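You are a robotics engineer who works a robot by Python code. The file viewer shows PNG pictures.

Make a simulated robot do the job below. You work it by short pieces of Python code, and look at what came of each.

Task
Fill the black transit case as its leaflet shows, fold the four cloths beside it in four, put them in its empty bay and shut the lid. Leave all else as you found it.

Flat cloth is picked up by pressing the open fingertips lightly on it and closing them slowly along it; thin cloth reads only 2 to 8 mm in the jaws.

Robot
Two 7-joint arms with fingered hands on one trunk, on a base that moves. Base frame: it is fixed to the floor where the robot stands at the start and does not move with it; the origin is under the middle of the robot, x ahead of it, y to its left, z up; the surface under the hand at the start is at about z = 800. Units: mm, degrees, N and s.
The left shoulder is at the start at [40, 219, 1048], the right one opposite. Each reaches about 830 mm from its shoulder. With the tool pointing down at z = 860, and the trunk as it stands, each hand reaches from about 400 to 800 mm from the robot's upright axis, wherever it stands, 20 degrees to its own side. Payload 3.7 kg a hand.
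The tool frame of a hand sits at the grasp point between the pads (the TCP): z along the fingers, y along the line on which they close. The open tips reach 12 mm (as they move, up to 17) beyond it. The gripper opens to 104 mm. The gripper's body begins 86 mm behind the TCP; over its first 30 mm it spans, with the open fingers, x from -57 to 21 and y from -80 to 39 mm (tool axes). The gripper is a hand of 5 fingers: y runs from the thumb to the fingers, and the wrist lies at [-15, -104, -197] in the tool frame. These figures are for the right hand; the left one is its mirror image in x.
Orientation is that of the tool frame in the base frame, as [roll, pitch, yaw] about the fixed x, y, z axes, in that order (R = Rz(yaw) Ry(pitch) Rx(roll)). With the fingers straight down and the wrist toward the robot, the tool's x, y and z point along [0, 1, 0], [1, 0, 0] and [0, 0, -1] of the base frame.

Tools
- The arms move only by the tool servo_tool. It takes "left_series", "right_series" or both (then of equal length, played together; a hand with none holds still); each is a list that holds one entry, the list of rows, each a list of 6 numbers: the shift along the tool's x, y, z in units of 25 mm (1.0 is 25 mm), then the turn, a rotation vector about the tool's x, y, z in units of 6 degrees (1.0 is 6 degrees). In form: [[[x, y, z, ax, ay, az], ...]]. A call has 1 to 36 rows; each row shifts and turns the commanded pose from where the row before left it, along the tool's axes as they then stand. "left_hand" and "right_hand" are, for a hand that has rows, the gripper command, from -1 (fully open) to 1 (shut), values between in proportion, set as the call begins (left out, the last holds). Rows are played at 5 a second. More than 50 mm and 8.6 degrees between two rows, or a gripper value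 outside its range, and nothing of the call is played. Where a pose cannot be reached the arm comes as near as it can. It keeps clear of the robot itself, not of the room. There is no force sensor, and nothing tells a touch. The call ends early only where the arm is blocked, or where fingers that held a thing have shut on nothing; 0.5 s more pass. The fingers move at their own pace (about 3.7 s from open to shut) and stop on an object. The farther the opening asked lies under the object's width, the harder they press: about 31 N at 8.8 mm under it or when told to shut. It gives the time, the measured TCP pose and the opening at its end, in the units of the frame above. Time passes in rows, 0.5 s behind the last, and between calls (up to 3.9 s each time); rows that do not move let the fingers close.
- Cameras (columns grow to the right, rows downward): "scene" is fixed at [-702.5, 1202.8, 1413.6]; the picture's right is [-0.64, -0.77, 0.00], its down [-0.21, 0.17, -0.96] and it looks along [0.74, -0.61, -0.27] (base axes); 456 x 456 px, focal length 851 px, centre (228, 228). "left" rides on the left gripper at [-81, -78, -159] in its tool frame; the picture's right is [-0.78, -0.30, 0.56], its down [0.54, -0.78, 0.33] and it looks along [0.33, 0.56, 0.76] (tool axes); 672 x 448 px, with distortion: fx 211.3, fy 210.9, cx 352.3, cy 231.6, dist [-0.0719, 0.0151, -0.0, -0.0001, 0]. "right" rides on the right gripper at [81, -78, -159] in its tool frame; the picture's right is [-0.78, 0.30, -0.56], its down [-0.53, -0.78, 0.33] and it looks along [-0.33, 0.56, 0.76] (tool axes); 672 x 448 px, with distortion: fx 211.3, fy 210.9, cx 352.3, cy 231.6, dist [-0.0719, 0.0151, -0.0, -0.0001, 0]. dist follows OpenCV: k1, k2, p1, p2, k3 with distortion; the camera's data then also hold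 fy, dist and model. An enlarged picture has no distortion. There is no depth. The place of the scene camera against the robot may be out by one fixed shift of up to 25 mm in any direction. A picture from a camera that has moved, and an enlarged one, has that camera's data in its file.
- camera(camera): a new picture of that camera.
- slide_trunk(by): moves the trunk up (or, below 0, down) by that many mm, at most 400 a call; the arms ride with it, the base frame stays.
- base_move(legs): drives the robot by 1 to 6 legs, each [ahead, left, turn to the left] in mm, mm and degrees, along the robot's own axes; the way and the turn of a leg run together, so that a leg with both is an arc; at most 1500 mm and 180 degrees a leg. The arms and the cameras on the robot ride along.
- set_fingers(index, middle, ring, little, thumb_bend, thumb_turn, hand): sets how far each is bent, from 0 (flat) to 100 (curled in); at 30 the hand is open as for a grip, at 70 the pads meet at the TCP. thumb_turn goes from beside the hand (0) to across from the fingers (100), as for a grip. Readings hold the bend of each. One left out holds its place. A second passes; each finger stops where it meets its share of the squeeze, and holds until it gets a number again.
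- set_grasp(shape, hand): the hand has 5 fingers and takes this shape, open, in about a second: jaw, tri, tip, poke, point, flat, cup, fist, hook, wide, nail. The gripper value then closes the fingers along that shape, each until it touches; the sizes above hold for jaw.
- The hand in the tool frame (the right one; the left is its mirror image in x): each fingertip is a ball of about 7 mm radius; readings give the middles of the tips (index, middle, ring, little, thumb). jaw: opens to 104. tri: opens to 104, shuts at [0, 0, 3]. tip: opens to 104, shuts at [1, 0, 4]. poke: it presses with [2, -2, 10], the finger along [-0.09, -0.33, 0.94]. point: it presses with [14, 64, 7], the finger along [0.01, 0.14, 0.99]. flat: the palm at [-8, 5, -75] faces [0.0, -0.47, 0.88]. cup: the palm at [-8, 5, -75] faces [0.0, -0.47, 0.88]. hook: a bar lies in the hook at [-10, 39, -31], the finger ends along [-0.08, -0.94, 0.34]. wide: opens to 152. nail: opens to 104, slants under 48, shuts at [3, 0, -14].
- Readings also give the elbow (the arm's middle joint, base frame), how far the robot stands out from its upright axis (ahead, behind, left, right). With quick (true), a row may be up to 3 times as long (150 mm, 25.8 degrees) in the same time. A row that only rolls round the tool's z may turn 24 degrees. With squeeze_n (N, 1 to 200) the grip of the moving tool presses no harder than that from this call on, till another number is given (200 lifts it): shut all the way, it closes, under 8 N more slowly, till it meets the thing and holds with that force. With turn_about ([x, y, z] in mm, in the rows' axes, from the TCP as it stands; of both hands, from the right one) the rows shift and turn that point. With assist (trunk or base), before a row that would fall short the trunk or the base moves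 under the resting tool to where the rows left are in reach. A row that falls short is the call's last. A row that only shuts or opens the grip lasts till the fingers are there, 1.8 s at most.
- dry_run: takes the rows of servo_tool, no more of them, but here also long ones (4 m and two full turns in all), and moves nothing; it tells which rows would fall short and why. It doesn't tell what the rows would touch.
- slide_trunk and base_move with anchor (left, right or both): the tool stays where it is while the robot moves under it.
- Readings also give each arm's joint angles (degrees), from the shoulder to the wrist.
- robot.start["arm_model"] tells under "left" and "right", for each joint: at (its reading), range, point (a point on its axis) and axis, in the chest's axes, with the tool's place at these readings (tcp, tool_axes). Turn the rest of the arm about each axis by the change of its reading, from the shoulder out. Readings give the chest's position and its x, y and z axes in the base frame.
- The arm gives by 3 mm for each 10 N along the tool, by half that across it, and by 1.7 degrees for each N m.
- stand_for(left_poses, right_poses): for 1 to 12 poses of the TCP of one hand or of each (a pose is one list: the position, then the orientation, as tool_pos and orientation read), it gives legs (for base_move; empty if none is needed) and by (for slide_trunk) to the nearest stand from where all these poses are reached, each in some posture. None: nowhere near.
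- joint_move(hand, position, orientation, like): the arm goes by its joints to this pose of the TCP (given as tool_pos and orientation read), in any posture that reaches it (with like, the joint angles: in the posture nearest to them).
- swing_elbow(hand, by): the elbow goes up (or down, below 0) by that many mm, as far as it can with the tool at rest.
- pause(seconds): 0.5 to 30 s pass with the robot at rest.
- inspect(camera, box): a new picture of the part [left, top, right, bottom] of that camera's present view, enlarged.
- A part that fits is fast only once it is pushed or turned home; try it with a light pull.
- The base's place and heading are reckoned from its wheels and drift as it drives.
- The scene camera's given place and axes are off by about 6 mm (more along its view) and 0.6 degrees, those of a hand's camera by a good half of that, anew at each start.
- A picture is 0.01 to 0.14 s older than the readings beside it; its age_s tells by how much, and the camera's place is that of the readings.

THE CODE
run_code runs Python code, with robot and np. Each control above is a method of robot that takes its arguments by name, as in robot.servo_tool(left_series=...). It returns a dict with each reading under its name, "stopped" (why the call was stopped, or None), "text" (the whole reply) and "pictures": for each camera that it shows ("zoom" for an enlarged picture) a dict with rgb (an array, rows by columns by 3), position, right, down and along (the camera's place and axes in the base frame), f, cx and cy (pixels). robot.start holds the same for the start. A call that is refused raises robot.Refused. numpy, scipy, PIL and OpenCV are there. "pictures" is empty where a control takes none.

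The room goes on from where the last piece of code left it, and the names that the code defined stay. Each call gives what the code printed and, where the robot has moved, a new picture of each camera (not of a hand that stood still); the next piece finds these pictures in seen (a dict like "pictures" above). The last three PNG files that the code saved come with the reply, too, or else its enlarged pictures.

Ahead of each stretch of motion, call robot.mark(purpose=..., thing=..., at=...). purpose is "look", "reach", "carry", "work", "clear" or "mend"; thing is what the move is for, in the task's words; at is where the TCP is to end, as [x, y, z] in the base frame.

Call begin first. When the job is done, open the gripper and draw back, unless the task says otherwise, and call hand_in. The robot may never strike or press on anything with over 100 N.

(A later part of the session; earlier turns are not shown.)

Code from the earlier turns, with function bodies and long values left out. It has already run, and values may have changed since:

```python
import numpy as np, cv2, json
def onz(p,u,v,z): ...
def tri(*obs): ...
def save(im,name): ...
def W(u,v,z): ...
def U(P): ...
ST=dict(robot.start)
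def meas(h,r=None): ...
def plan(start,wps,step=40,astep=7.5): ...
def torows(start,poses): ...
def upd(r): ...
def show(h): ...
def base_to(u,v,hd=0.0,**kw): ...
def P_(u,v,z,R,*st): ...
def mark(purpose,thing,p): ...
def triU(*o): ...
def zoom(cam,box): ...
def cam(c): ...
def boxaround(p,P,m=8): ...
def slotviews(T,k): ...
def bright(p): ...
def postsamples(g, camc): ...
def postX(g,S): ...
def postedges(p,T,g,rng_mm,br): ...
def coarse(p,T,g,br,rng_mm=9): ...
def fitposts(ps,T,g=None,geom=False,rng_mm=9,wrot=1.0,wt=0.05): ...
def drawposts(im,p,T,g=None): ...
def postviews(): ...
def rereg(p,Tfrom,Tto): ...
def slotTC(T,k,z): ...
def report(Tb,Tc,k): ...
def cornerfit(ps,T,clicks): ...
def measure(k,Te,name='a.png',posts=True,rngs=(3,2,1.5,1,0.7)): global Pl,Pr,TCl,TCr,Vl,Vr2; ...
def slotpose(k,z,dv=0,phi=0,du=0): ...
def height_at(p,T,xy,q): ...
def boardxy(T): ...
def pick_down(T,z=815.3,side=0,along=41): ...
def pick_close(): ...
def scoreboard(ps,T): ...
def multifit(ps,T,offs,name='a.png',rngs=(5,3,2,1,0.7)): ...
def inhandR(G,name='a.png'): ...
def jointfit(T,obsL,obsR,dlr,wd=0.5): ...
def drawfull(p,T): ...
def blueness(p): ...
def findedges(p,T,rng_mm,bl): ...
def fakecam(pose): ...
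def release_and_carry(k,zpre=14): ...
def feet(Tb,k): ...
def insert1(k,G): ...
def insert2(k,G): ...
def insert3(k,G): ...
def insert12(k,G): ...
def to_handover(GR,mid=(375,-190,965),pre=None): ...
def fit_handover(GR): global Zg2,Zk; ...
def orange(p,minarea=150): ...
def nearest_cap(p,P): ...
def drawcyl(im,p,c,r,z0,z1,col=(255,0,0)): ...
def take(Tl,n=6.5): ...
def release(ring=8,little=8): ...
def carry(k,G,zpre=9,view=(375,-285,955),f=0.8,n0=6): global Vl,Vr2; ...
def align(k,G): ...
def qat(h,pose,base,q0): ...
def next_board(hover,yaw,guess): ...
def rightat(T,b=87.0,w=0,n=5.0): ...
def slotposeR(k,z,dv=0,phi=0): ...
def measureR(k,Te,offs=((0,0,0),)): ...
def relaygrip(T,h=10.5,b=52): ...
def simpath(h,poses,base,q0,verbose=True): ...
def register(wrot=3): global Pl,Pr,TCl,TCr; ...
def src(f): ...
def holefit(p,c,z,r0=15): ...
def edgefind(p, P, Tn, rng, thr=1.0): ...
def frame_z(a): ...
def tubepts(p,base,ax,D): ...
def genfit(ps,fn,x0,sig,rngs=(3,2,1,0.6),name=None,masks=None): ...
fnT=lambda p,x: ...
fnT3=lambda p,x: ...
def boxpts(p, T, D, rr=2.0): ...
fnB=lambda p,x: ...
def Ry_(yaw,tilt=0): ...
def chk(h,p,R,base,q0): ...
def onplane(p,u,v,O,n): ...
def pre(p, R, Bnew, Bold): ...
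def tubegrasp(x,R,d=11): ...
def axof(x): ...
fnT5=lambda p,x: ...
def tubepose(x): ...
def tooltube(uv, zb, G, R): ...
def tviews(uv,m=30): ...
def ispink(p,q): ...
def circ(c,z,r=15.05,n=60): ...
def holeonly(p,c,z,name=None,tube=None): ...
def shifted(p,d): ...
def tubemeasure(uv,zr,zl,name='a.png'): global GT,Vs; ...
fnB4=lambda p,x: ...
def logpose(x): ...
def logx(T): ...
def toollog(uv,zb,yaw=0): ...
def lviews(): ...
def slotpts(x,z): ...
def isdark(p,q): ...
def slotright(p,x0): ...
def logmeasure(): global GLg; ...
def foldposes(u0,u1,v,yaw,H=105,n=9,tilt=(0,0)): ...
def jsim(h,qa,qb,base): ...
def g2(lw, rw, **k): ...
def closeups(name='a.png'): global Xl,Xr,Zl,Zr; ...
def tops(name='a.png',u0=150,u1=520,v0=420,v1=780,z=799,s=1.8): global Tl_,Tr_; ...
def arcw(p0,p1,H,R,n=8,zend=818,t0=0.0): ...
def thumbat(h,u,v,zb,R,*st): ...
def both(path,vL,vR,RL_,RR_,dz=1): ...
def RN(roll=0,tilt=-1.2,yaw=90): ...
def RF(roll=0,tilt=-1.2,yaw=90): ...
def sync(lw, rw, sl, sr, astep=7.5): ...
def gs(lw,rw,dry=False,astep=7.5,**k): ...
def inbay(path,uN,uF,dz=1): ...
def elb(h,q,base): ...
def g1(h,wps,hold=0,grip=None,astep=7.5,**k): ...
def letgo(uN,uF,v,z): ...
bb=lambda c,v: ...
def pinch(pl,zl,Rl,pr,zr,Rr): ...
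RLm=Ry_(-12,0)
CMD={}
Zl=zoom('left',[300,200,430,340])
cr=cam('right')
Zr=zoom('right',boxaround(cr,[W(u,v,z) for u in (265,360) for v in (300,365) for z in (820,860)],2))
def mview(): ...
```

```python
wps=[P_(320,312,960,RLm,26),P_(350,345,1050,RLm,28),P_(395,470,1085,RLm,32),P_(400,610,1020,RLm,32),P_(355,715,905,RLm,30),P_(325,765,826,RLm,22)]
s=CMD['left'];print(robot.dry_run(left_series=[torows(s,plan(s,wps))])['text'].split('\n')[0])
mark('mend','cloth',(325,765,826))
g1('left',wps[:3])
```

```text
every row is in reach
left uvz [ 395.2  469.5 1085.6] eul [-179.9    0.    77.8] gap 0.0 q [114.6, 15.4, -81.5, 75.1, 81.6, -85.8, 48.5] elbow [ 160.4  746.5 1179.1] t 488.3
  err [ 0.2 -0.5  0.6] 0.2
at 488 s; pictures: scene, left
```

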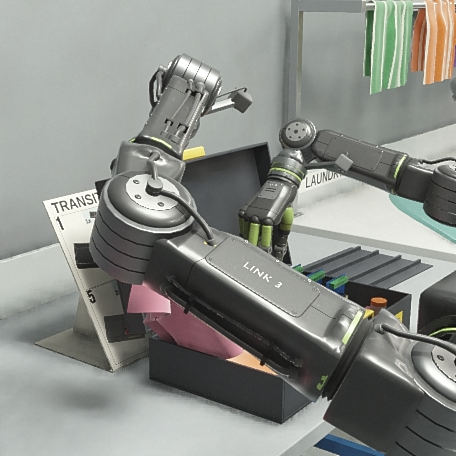

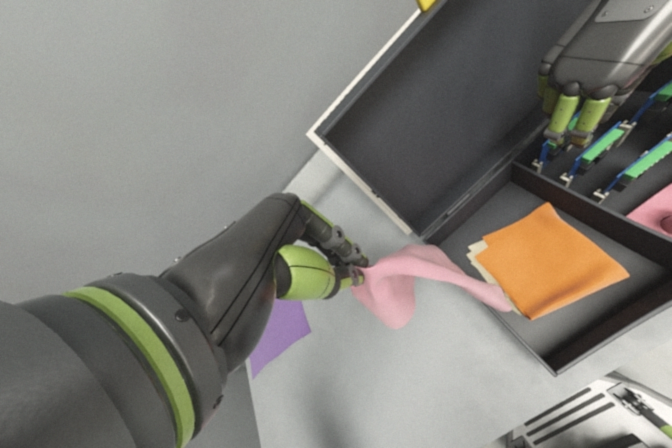

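```python
import inspect as _i
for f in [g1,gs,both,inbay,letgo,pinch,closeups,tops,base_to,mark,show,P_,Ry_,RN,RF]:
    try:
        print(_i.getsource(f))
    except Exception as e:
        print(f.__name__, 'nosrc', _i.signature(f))
show()
print(wps)
```

```text
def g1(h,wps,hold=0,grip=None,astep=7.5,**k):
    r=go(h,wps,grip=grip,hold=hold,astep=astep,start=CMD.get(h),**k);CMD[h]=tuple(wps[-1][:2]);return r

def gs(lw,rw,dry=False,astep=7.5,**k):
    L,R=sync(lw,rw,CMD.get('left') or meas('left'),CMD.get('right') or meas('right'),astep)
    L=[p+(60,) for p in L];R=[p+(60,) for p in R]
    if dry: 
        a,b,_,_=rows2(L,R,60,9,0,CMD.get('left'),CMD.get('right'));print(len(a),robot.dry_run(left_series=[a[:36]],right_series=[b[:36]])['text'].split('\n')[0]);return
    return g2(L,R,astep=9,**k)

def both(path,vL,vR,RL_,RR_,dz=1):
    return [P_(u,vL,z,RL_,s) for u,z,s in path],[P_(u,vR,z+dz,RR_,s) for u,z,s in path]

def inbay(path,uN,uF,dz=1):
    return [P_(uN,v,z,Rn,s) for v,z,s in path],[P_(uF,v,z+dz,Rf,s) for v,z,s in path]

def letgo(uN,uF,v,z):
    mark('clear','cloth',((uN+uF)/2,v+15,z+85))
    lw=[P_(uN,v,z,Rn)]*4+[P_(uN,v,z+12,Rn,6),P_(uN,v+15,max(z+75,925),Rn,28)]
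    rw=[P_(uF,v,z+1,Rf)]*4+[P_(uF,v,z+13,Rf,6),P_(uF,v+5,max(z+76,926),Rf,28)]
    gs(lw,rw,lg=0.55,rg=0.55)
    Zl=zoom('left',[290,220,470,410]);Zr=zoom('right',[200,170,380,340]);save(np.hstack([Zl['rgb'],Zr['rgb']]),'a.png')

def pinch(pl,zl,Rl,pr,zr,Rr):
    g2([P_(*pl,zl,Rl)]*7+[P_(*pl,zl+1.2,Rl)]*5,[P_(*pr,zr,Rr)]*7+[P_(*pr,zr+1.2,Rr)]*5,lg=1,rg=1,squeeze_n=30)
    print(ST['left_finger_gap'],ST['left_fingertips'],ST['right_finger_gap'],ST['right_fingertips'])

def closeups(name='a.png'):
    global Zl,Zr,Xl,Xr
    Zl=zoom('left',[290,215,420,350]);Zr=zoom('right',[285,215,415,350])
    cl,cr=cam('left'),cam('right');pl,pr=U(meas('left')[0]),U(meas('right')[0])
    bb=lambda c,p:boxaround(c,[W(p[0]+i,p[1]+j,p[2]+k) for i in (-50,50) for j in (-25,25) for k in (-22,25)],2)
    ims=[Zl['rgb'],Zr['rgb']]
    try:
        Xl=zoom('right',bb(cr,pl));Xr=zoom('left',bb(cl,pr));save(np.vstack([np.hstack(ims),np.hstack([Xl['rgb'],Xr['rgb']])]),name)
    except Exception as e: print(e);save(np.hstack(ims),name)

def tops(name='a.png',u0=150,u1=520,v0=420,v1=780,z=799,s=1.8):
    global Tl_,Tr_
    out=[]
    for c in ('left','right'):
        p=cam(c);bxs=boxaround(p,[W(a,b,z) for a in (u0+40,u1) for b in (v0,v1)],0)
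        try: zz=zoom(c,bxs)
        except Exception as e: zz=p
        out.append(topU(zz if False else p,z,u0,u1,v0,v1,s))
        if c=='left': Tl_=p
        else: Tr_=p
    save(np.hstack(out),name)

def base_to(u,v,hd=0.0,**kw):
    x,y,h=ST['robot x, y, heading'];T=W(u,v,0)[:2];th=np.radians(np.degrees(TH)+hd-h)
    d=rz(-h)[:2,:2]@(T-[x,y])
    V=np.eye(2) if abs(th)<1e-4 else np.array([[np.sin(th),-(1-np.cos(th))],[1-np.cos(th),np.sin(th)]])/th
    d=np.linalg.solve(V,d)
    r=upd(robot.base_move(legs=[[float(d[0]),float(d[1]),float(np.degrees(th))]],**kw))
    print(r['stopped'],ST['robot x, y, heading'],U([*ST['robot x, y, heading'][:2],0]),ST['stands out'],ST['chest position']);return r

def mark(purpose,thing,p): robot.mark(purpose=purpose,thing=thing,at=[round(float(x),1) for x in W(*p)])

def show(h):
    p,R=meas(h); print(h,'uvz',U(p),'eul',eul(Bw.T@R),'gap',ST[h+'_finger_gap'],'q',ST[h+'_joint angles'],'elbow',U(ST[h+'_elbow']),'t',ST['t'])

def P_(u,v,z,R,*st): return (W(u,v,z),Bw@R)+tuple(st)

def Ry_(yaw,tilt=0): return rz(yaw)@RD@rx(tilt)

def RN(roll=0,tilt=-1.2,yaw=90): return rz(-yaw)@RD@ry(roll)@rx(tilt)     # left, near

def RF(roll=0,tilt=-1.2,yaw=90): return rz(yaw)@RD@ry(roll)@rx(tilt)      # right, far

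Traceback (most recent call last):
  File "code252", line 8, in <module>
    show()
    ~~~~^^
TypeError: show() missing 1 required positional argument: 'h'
at 488 s; pictures: none, as the robot has not moved
```

```python
show('left');show('right')
for w in wps: print(U(w[0]),w[2:] )
print(CMD.keys())
a=cam('scene');b=cam('left');c=cam('right')
save(np.hstack([b['rgb'],c['rgb']]),'a.png')
Z=zoom('scene',[130,130,330,330]);save(Z['rgb'],'b.png')
```

```text
left uvz [ 395.2  469.5 1085.6] eul [-179.9    0.    77.8] gap 0.0 q [114.6, 15.4, -81.5, 75.1, 81.6, -85.8, 48.5] elbow [ 160.4  746.5 1179.1] t 488.3
right uvz [399.4 165.8 948.8] eul [-180.     0.1  179.7] gap 20.2 q [99.0, 43.0, -85.5, 51.0, 125.0, -94.7, -75.8] elbow [ 124.5   41.1 1085.9] t 488.3
[320. 312. 960.] (26,)
[ 350.  345. 1050.] (28,)
[ 395.  470. 1085.] (32,)
[ 400.  610. 1020.] (32,)
[355. 715. 905.] (30,)
[325. 765. 826.] (22,)
dict_keys(['left'])
at 489 s; pictures: a.png, b.png
```

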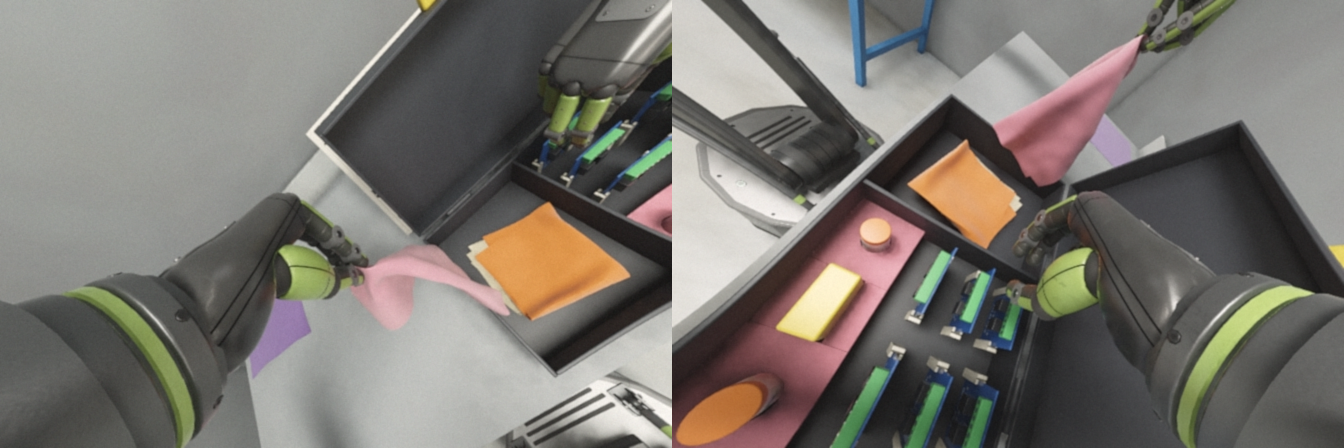

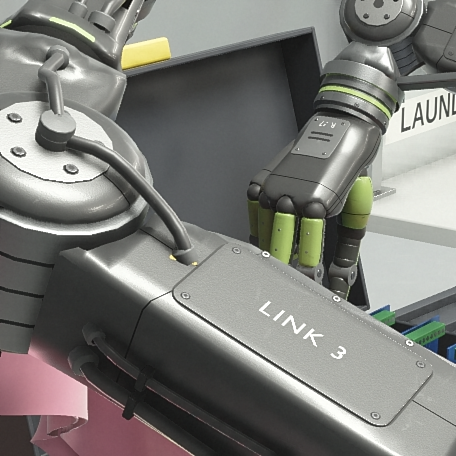

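```python
mark('mend','pink cloth',(325,765,826))
g1('left',wps[3:])
tops('a.png',u0=150,u1=560,v0=380,v1=860,z=803,s=1.5)
save(np.hstack([Tl_['rgb'],Tr_['rgb']]),'b.png')
```

```text
left uvz [326.8 765.1 826. ] eul [180.   -0.1  78. ] gap 0.0 q [85.3, 72.6, -88.6, 113.6, 66.8, -56.0, 35.5] elbow [  -8.9  977.2 1036.8] t 493.8
  err [1.8 0.1 0. ] 0.1
at 494 s; pictures: scene, left, a.png, b.png
```

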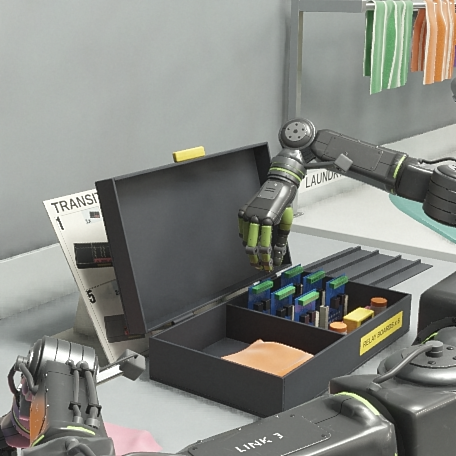

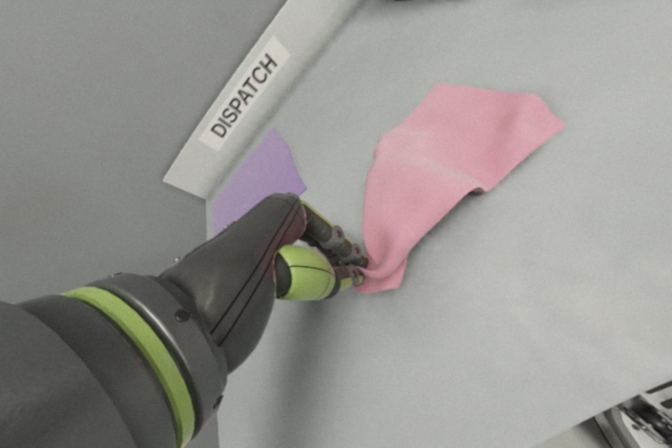

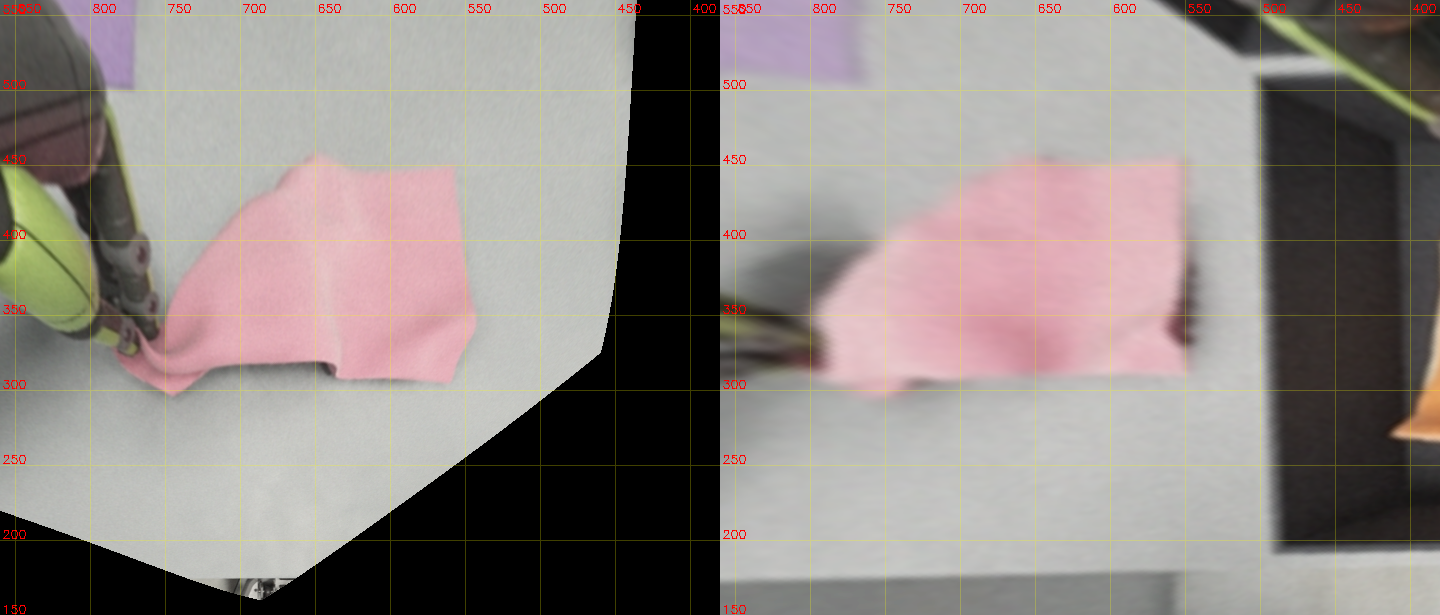

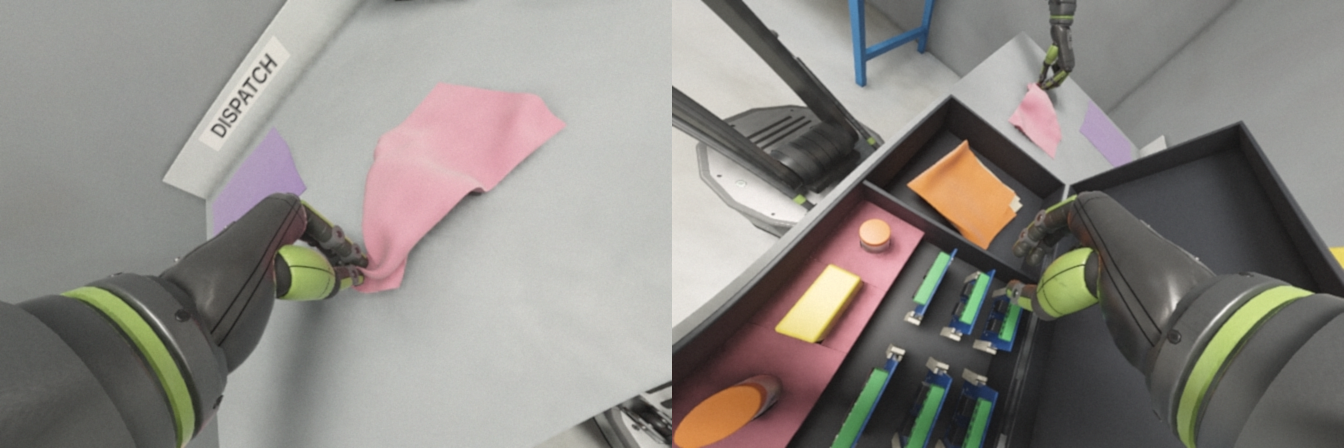

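```python
Z1=zoom('left',[340,70,580,310]);save(Z1['rgb'],'a.png');print(Z1['rgb'].shape)
Z2=zoom('right',[325,70,405,165]);save(Z2['rgb'],'b.png')
Z3=zoom('left',[480,70,580,170]);Z4=zoom('left',[340,210,440,310]);save(np.hstack([Z3['rgb'],Z4['rgb']]),'c.png')
```

```text
(448, 672, 3)
at 494 s; pictures: a.png, b.png, c.png
```

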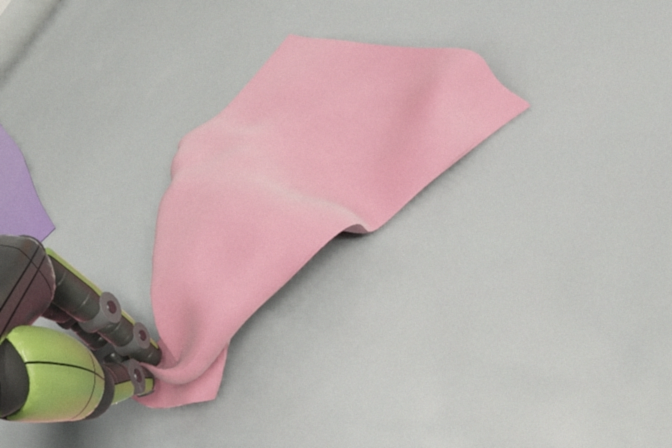

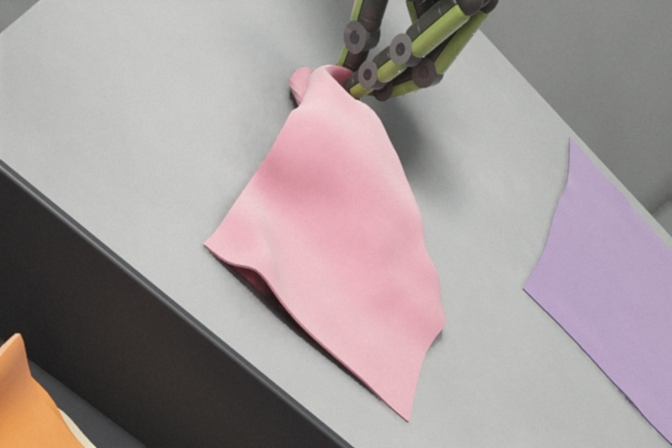

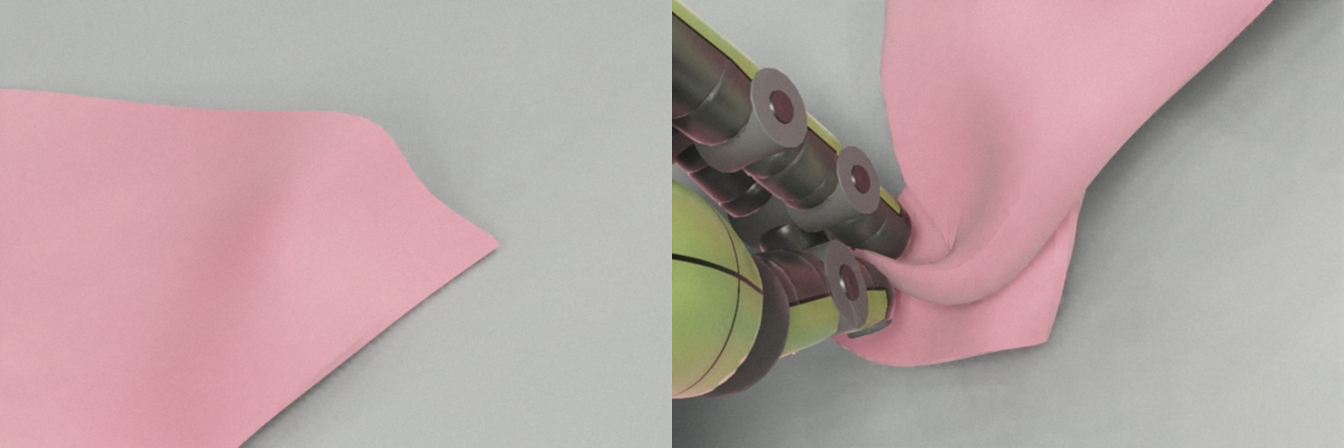

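```python
Za=zoom('right',[332,108,372,148]);Zb=zoom('right',[345,125,395,165]);Zc=zoom('right',[345,75,390,115])
save(np.vstack([np.hstack([Za['rgb'],Zb['rgb']]),np.hstack([Zc['rgb'],Z2['rgb']])]),'a.png')
Zd=zoom('left',[440,160,510,220]);Ze=zoom('left',[355,115,425,185]);Zf=zoom('left',[420,70,500,125]);Zg=zoom('left',[505,80,575,150])
def enh(im,g=2.5):
    f=im.astype(float);m=cv2.GaussianBlur(f,(0,0),25);return np.clip(m+(cv2.GaussianBlur(f,(0,0),1.2)-m)*g,0,255).astype(np.uint8)
save(enh(np.vstack([np.hstack([Zd['rgb'],Ze['rgb']]),np.hstack([Zf['rgb'],Zg['rgb']])])),'b.png')
Zs=zoom('scene',[60,400,190,456]);save(Zs['rgb'],'c.png')
```

```text
at 494 s; pictures: a.png, b.png, c.png
```

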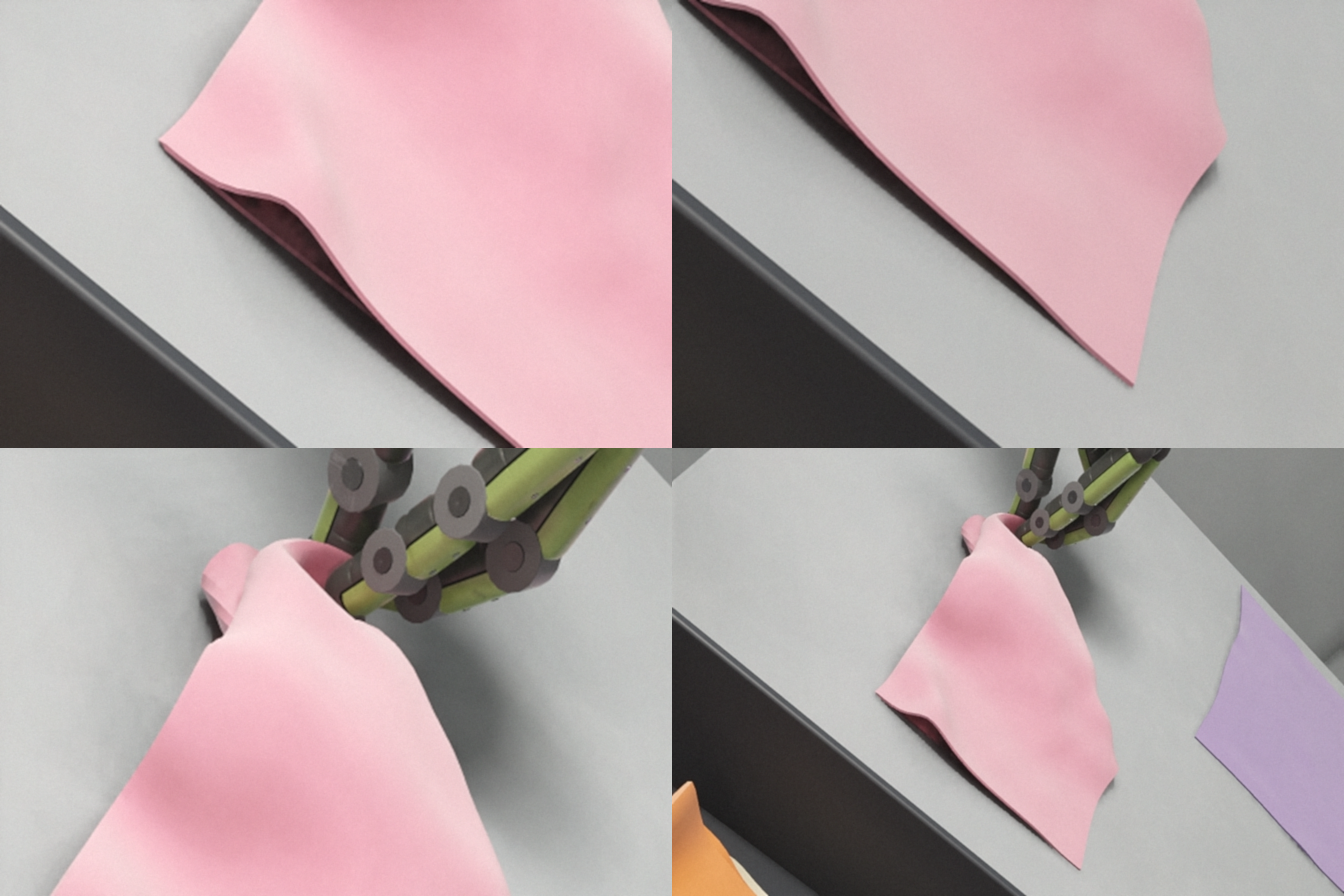

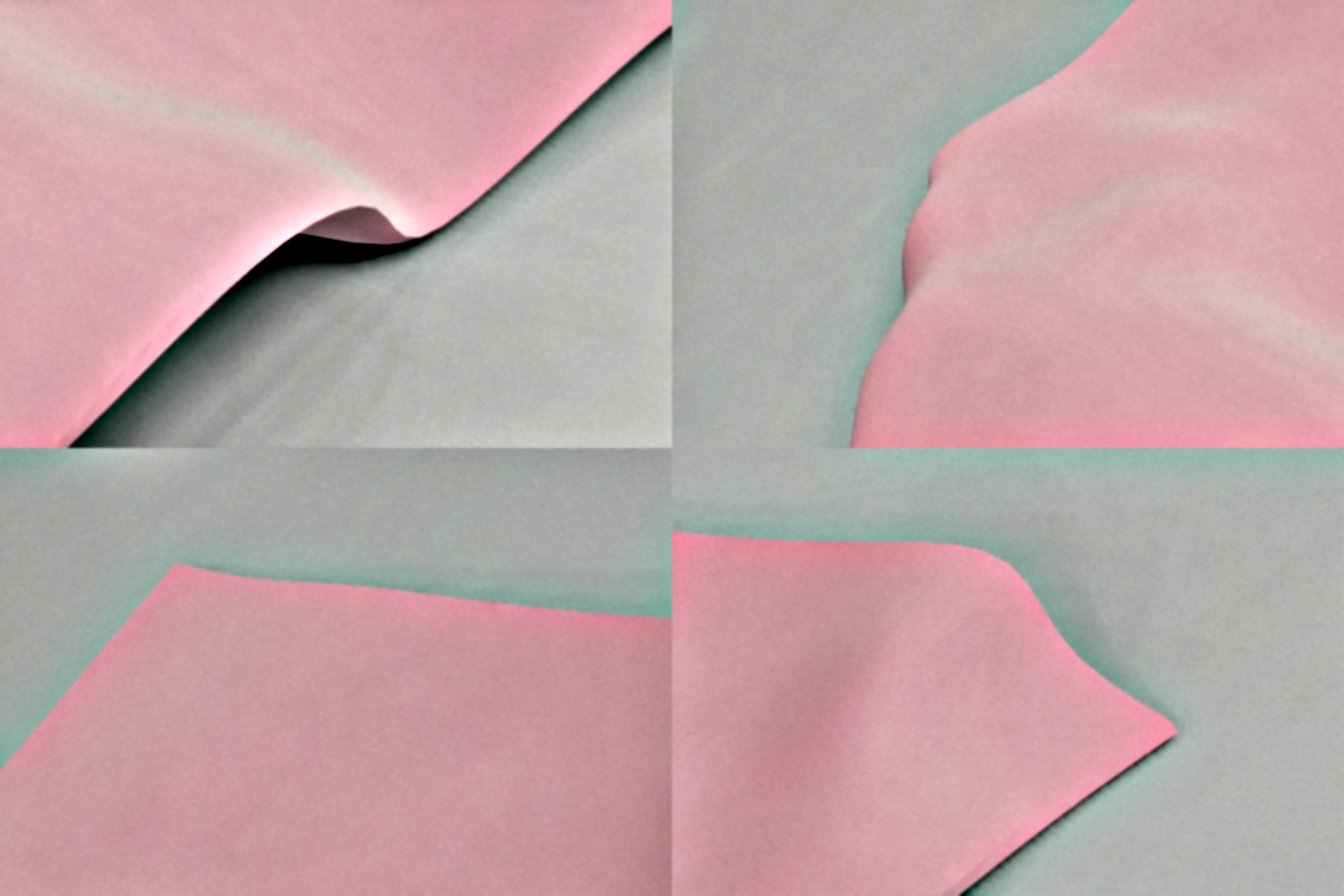

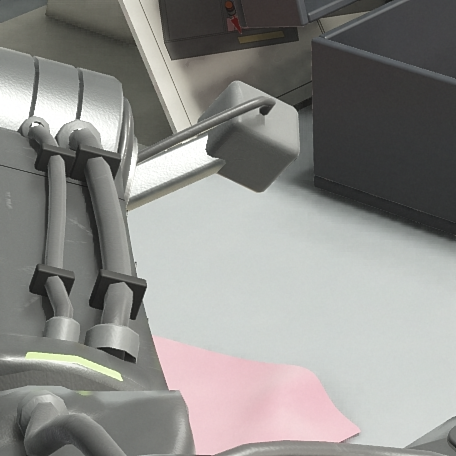

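```python
K1=triU((Za,160,143),(Z3,499,245));K2=triU((Zb,462,385),(Zf,177,117));Bp=triU((Za,288,203),(Z3,368,118))
print(K1,K2,Bp)
# top edge as seen by right cam, matched on the left cam's outline by epipolar search
def outline(Z,pts): return np.array(pts,float)
Lpts=np.array([(499,245),(470,222),(435,193),(408,160),(385,130),(365,117),(340,112),(280,111),(200,107),(100,97),(0,89)],float)
Ld=np.vstack([np.linspace(Lpts[i],Lpts[i+1],12,endpoint=False) for i in range(len(Lpts)-1)])
E=[]
for (x,y) in [(160,143),(190,168),(220,185),(255,193),(288,203),(312,230),(335,268),(362,305),(420,362)]:
    best=min(((tri((Za,x,y),(Z3,a,b)),a,b) for a,b in Ld),key=lambda t:np.max(t[0][1]))
    print((x,y),U(best[0][0]),np.round(best[0][1],1),round(best[1]),round(best[2]));E.append(U(best[0][0]))
E=np.array(E+[K2[0]]);print(np.cumsum(np.linalg.norm(np.diff(E,axis=0),axis=1)))
for p in [(175,157),(260,232),(360,305)]: print('bottom edge',U(onz(Za,*p,801)))
```

```text
(array([309.2, 555.8, 796.9]), [2.4, 2.4]) (array([456.3, 554.3, 798.9]), [2.6, 2.6]) (array([339.1, 550. , 810.9]), [1.2, 1.2])
(160, 143) [311.5 554.9 798.3] [0. 0.] 477 228
(190, 168) [319.6 552.9 799.9] [0.1 0.1] 444 200
(220, 185) [326.5 551.2 802.9] [0.1 0.1] 417 171
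(255, 193) [333.5 550.  808. ] [0. 0.] 389 135
(288, 203) [340.1 550.4 811.2] [0. 0.] 355 115
(312, 230) [347.7 550.5 810.2] [0.1 0.1] 315 112
(335, 268) [356.1 549.6 807.4] [0.2 0.2] 280 111
(362, 305) [365.5 549.2 805.2] [0.2 0.2] 240 109
(420, 362) [383.2 550.2 803.4] [0.4 0.4] 167 104
[  8.5  16.3  24.9  32.4  40.   48.9  58.6  76.4 149.7]
bottom edge [315.8 550.7 801. ]
bottom edge [339.2 550.8 801. ]
bottom edge [366.  555.3 801. ]
at 494 s; pictures: none, as the robot has not moved
```

```python
RRm=Ry_(14,-6)
lw=[P_(326,765,826,RLm),P_(326,772,828,RLm),P_(326,785,831,RLm)]
rw=[P_(385,300,962,Ry_(62,-2),36),P_(345,490,935,Ry_(26,-5),36),P_(325,575,838,RRm,26)]
gs(lw,rw,dry=True)
```

```text
16 every row is in reach
at 494 s; pictures: scene
```

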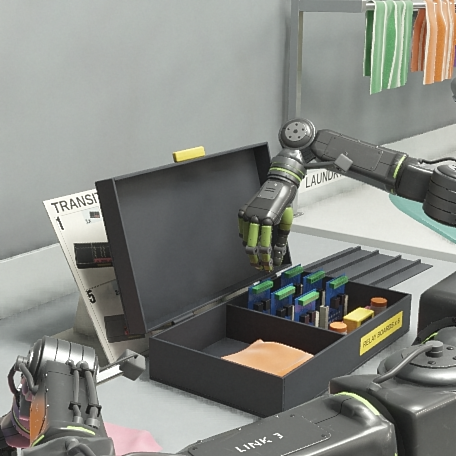

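```python
mark('mend','pink cloth',(325,575,812))
gs(lw,rw,rg=0.3)
tops('a.png',u0=220,u1=520,v0=480,v1=860,z=802,s=1.8)
Zr=zoom('right',[250,170,460,390]);Zl=zoom('left',[340,70,580,310]);save(np.hstack([Zl['rgb'],Zr['rgb']]),'b.png')
print(ST['right_fingertips'])
```

```text
left uvz [327.6 785.9 829.7] eul [180.   -0.1  78. ] gap 0.0 q [88.4, 74.5, -91.5, 111.9, 69.9, -54.6, 31.5] elbow [ -18.2  980.6 1043. ] t 498.1
  err [ 1.6  0.9 -1.3] 0.1
right uvz [323.8 573.5 838.4] eul [174.   -0.2 104.3] gap 35.4 q [103.5, 2.9, -108.0, 97.8, 55.7, -67.5, 93.8] elbow [ 192.2  245.7 1113.9] t 498.1
  err [-1.2 -1.5  0.4] 0.4
[[8.9, 25.2, 3.6], [-9.3, 24.5, 4.5], [-25.4, -6.5, -54.9], [-36.1, -9.0, -61.3], [0.1, -25.8, 2.9]]
at 498 s; pictures: scene, right, left, a.png, b.png
```

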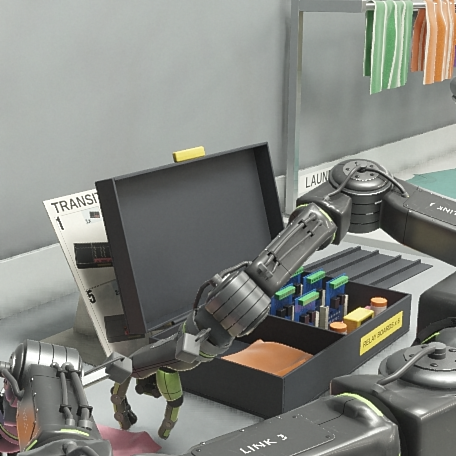

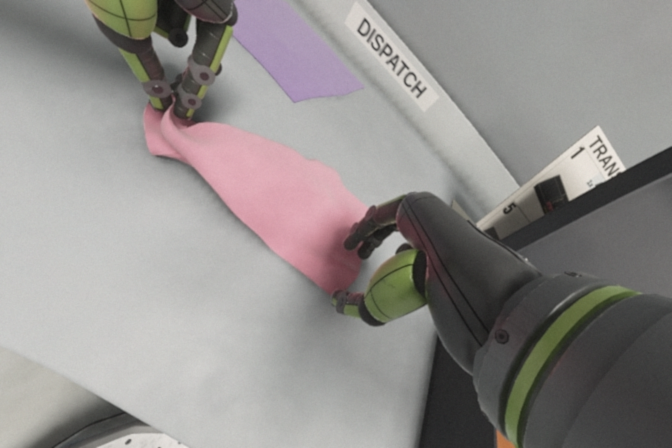

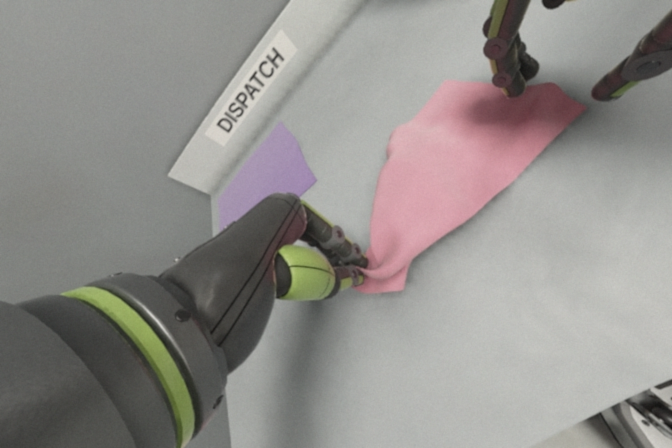

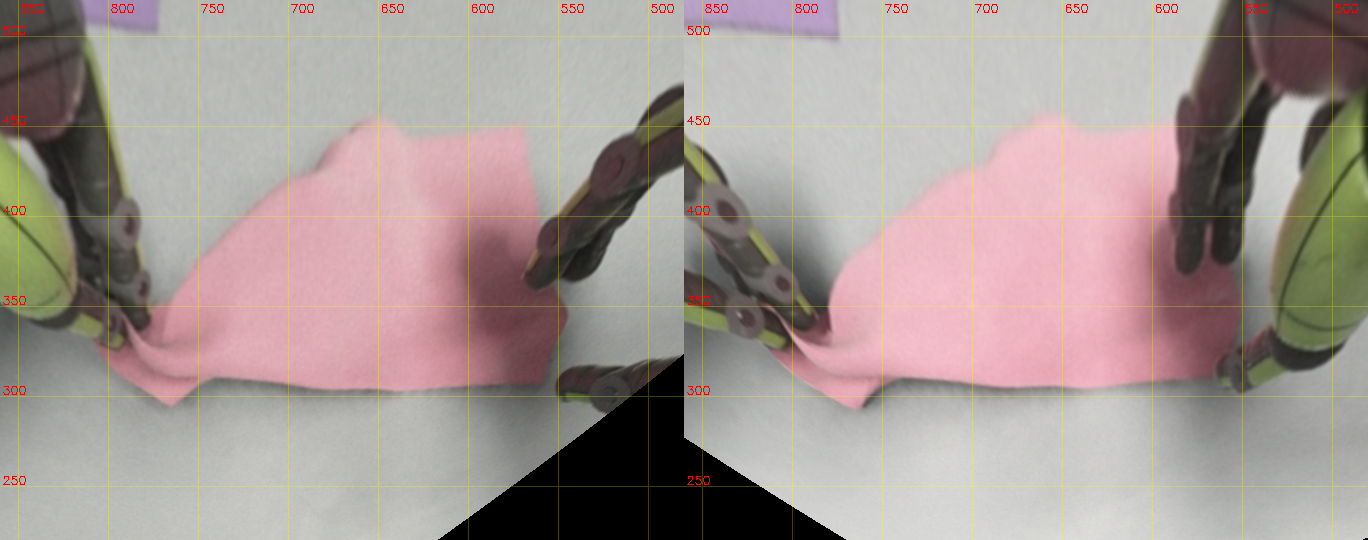

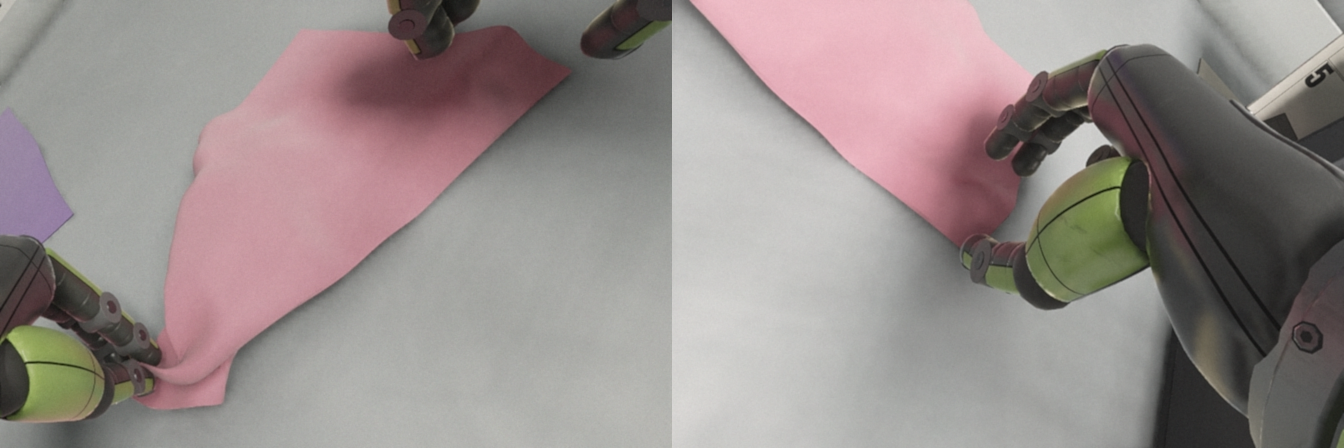

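```python
g1('right',[P_(326,575,815,RRm,14),P_(326,575,809,RRm,4)],hold=1)
closeups()
```

```text
right uvz [325.2 574.1 813.9] eul [174.2  -0.3 104.4] gap 36.3 q [101.3, 2.0, -110.4, 96.6, 53.1, -65.7, 95.6] elbow [ 194.4  250.3 1101.7] t 499.4
  err [-0.8 -0.9  4.9] 0.5
at 499 s; pictures: scene, right, a.png
```

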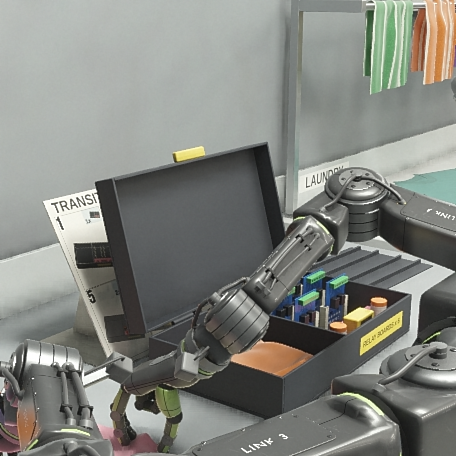

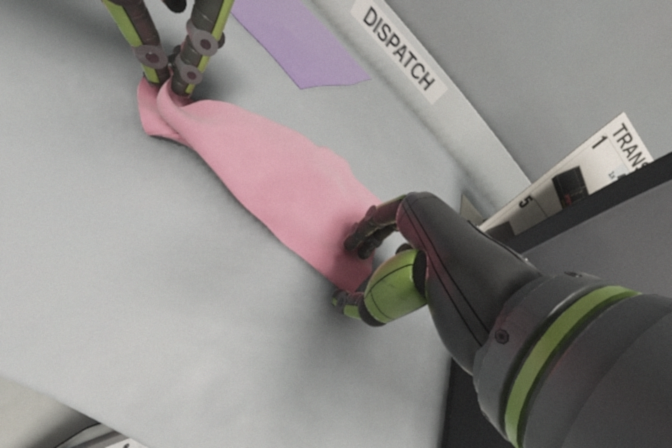

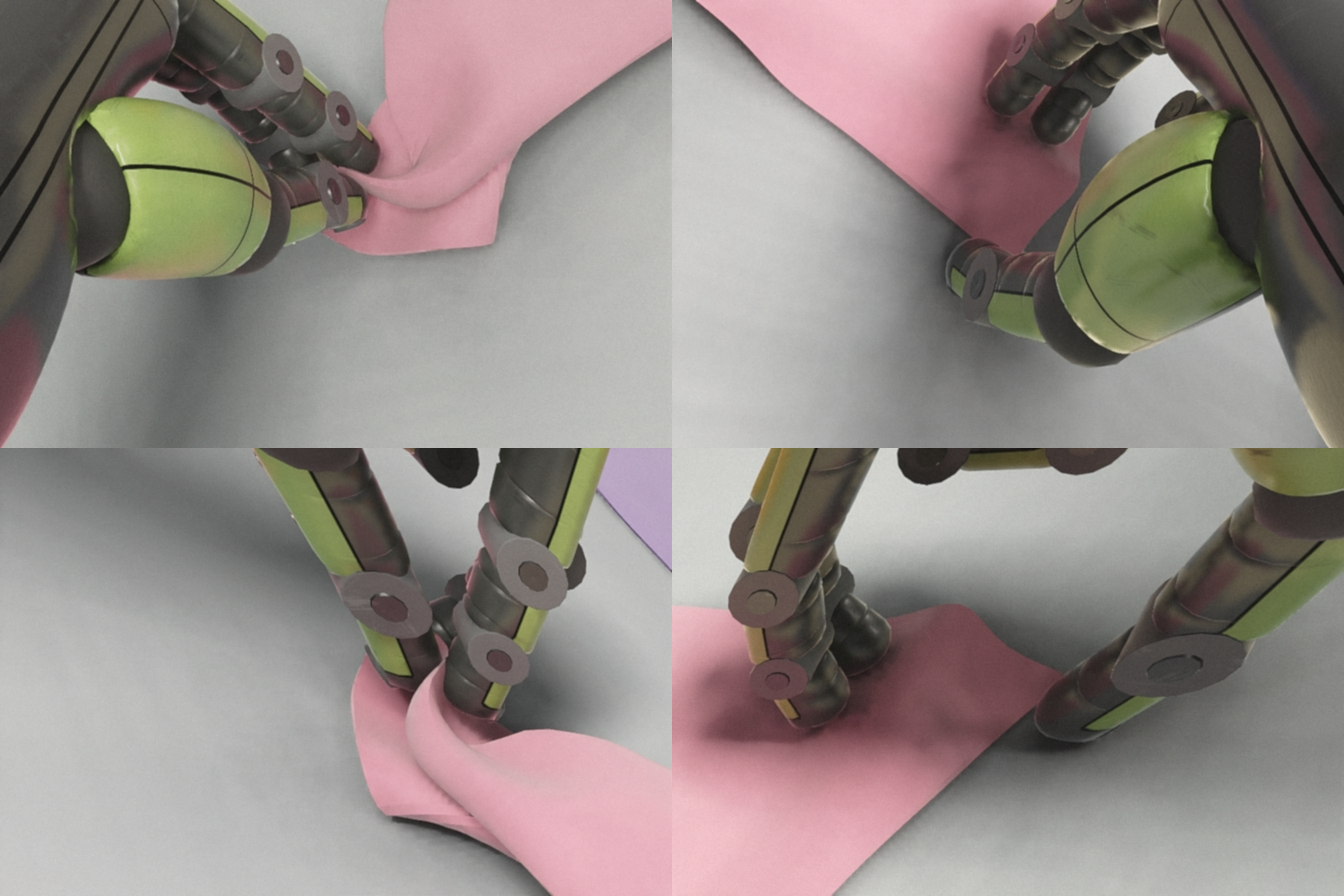

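```python
g1('right',[P_(326,575,811,RRm)]*5+[P_(326,575,812,RRm)]*5,grip=1,squeeze_n=30)
print(ST['right_fingertips'])
closeups()
```

```text
right uvz [324.8 573.9 812.5] eul [174.1  -0.1 104.4] gap 0.0 q [101.2, 1.9, -110.5, 96.9, 52.6, -66.0, 96.0] elbow [ 194.4  251.4 1101.1] t 501.8
  err [-1.2 -1.1  0.5] 0.4
[[6.1, -3.8, 1.8], [-9.9, 4.6, 2.8], [-25.5, -8.6, -61.7], [-36.7, -8.2, -66.6], [-0.5, 4.9, -0.3]]
at 502 s; pictures: scene, right, a.png
```

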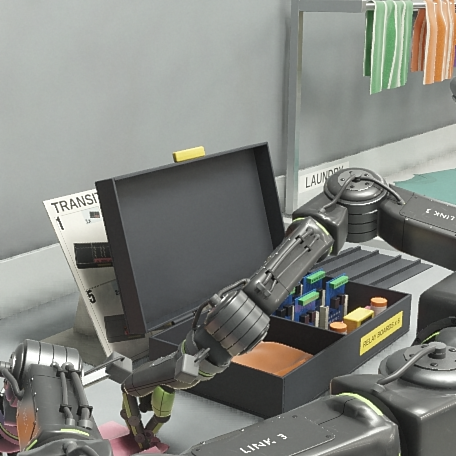

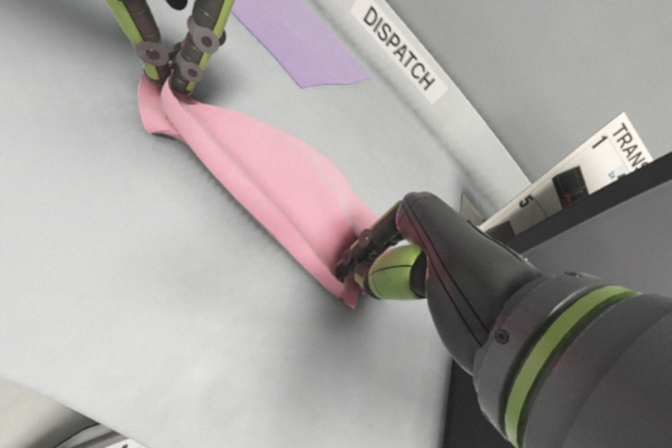

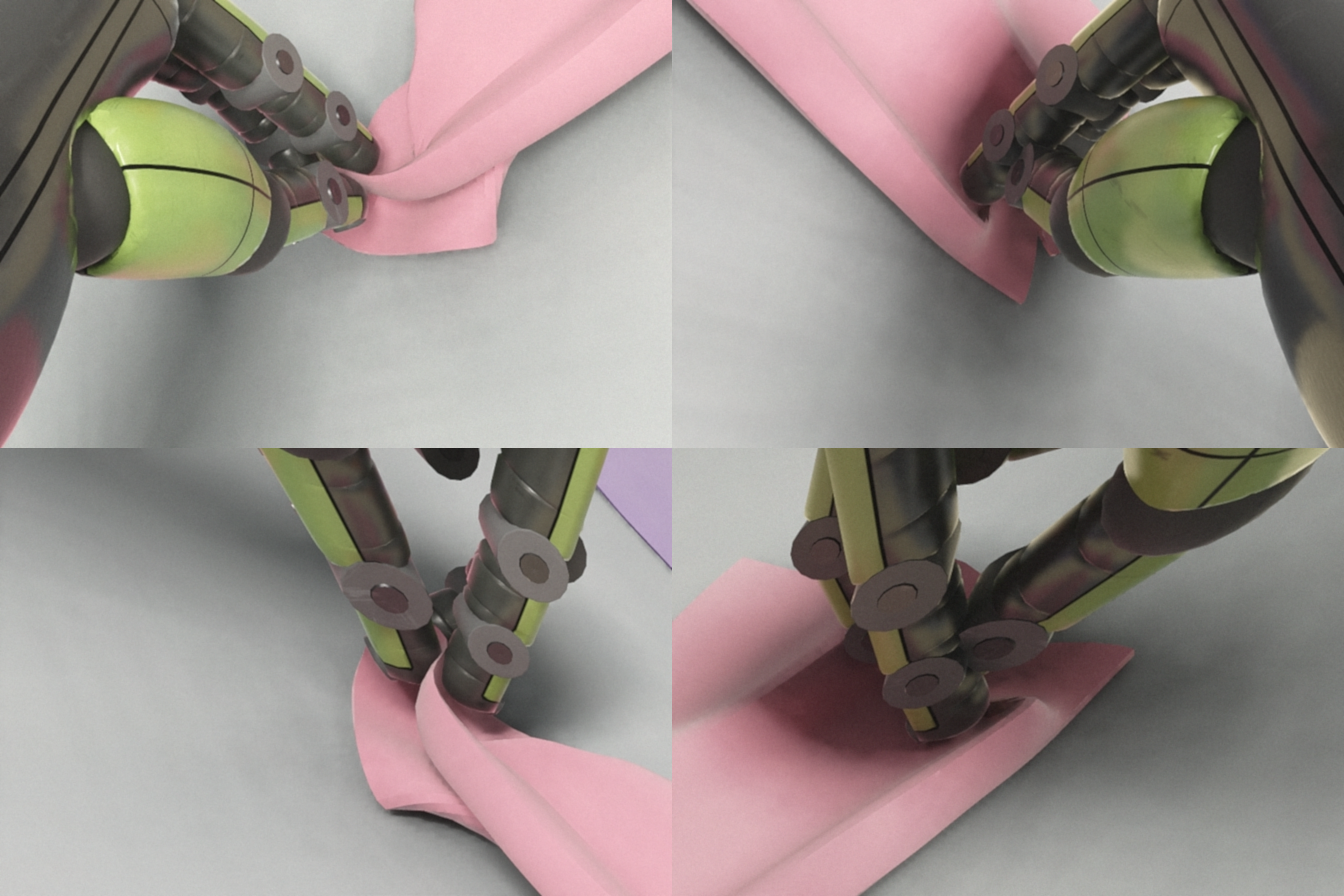

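```python
print(ST['left_fingertips'])
gs([P_(328,786,846,RLm,8)],[P_(326,574,840,RRm,8)])
closeups()
```

```text
[[-9.2, 4.3, 4.7], [8.7, 3.9, 3.8], [25.7, -5.3, -66.3], [37.1, -5.6, -70.2], [0.5, -5.4, 3.7]]
left uvz [329.3 785.6 844.7] eul [180.   -0.1  78.1] gap 0.0 q [89.7, 74.2, -90.1, 111.7, 71.7, -56.7, 30.6] elbow [ -17.4  980.5 1045.9] t 506.4
  err [ 1.3 -0.4 -1.3] 0.1
right uvz [325.5 573.3 840.5] eul [174.1  -0.2 104.3] gap 0.0 q [103.7, 2.9, -107.9, 97.5, 56.0, -67.4, 93.5] elbow [ 191.1  246.2 1115. ] t 506.4
  err [-0.5 -0.7  0.5] 0.4
at 506 s; pictures: scene, right, left, a.png
```

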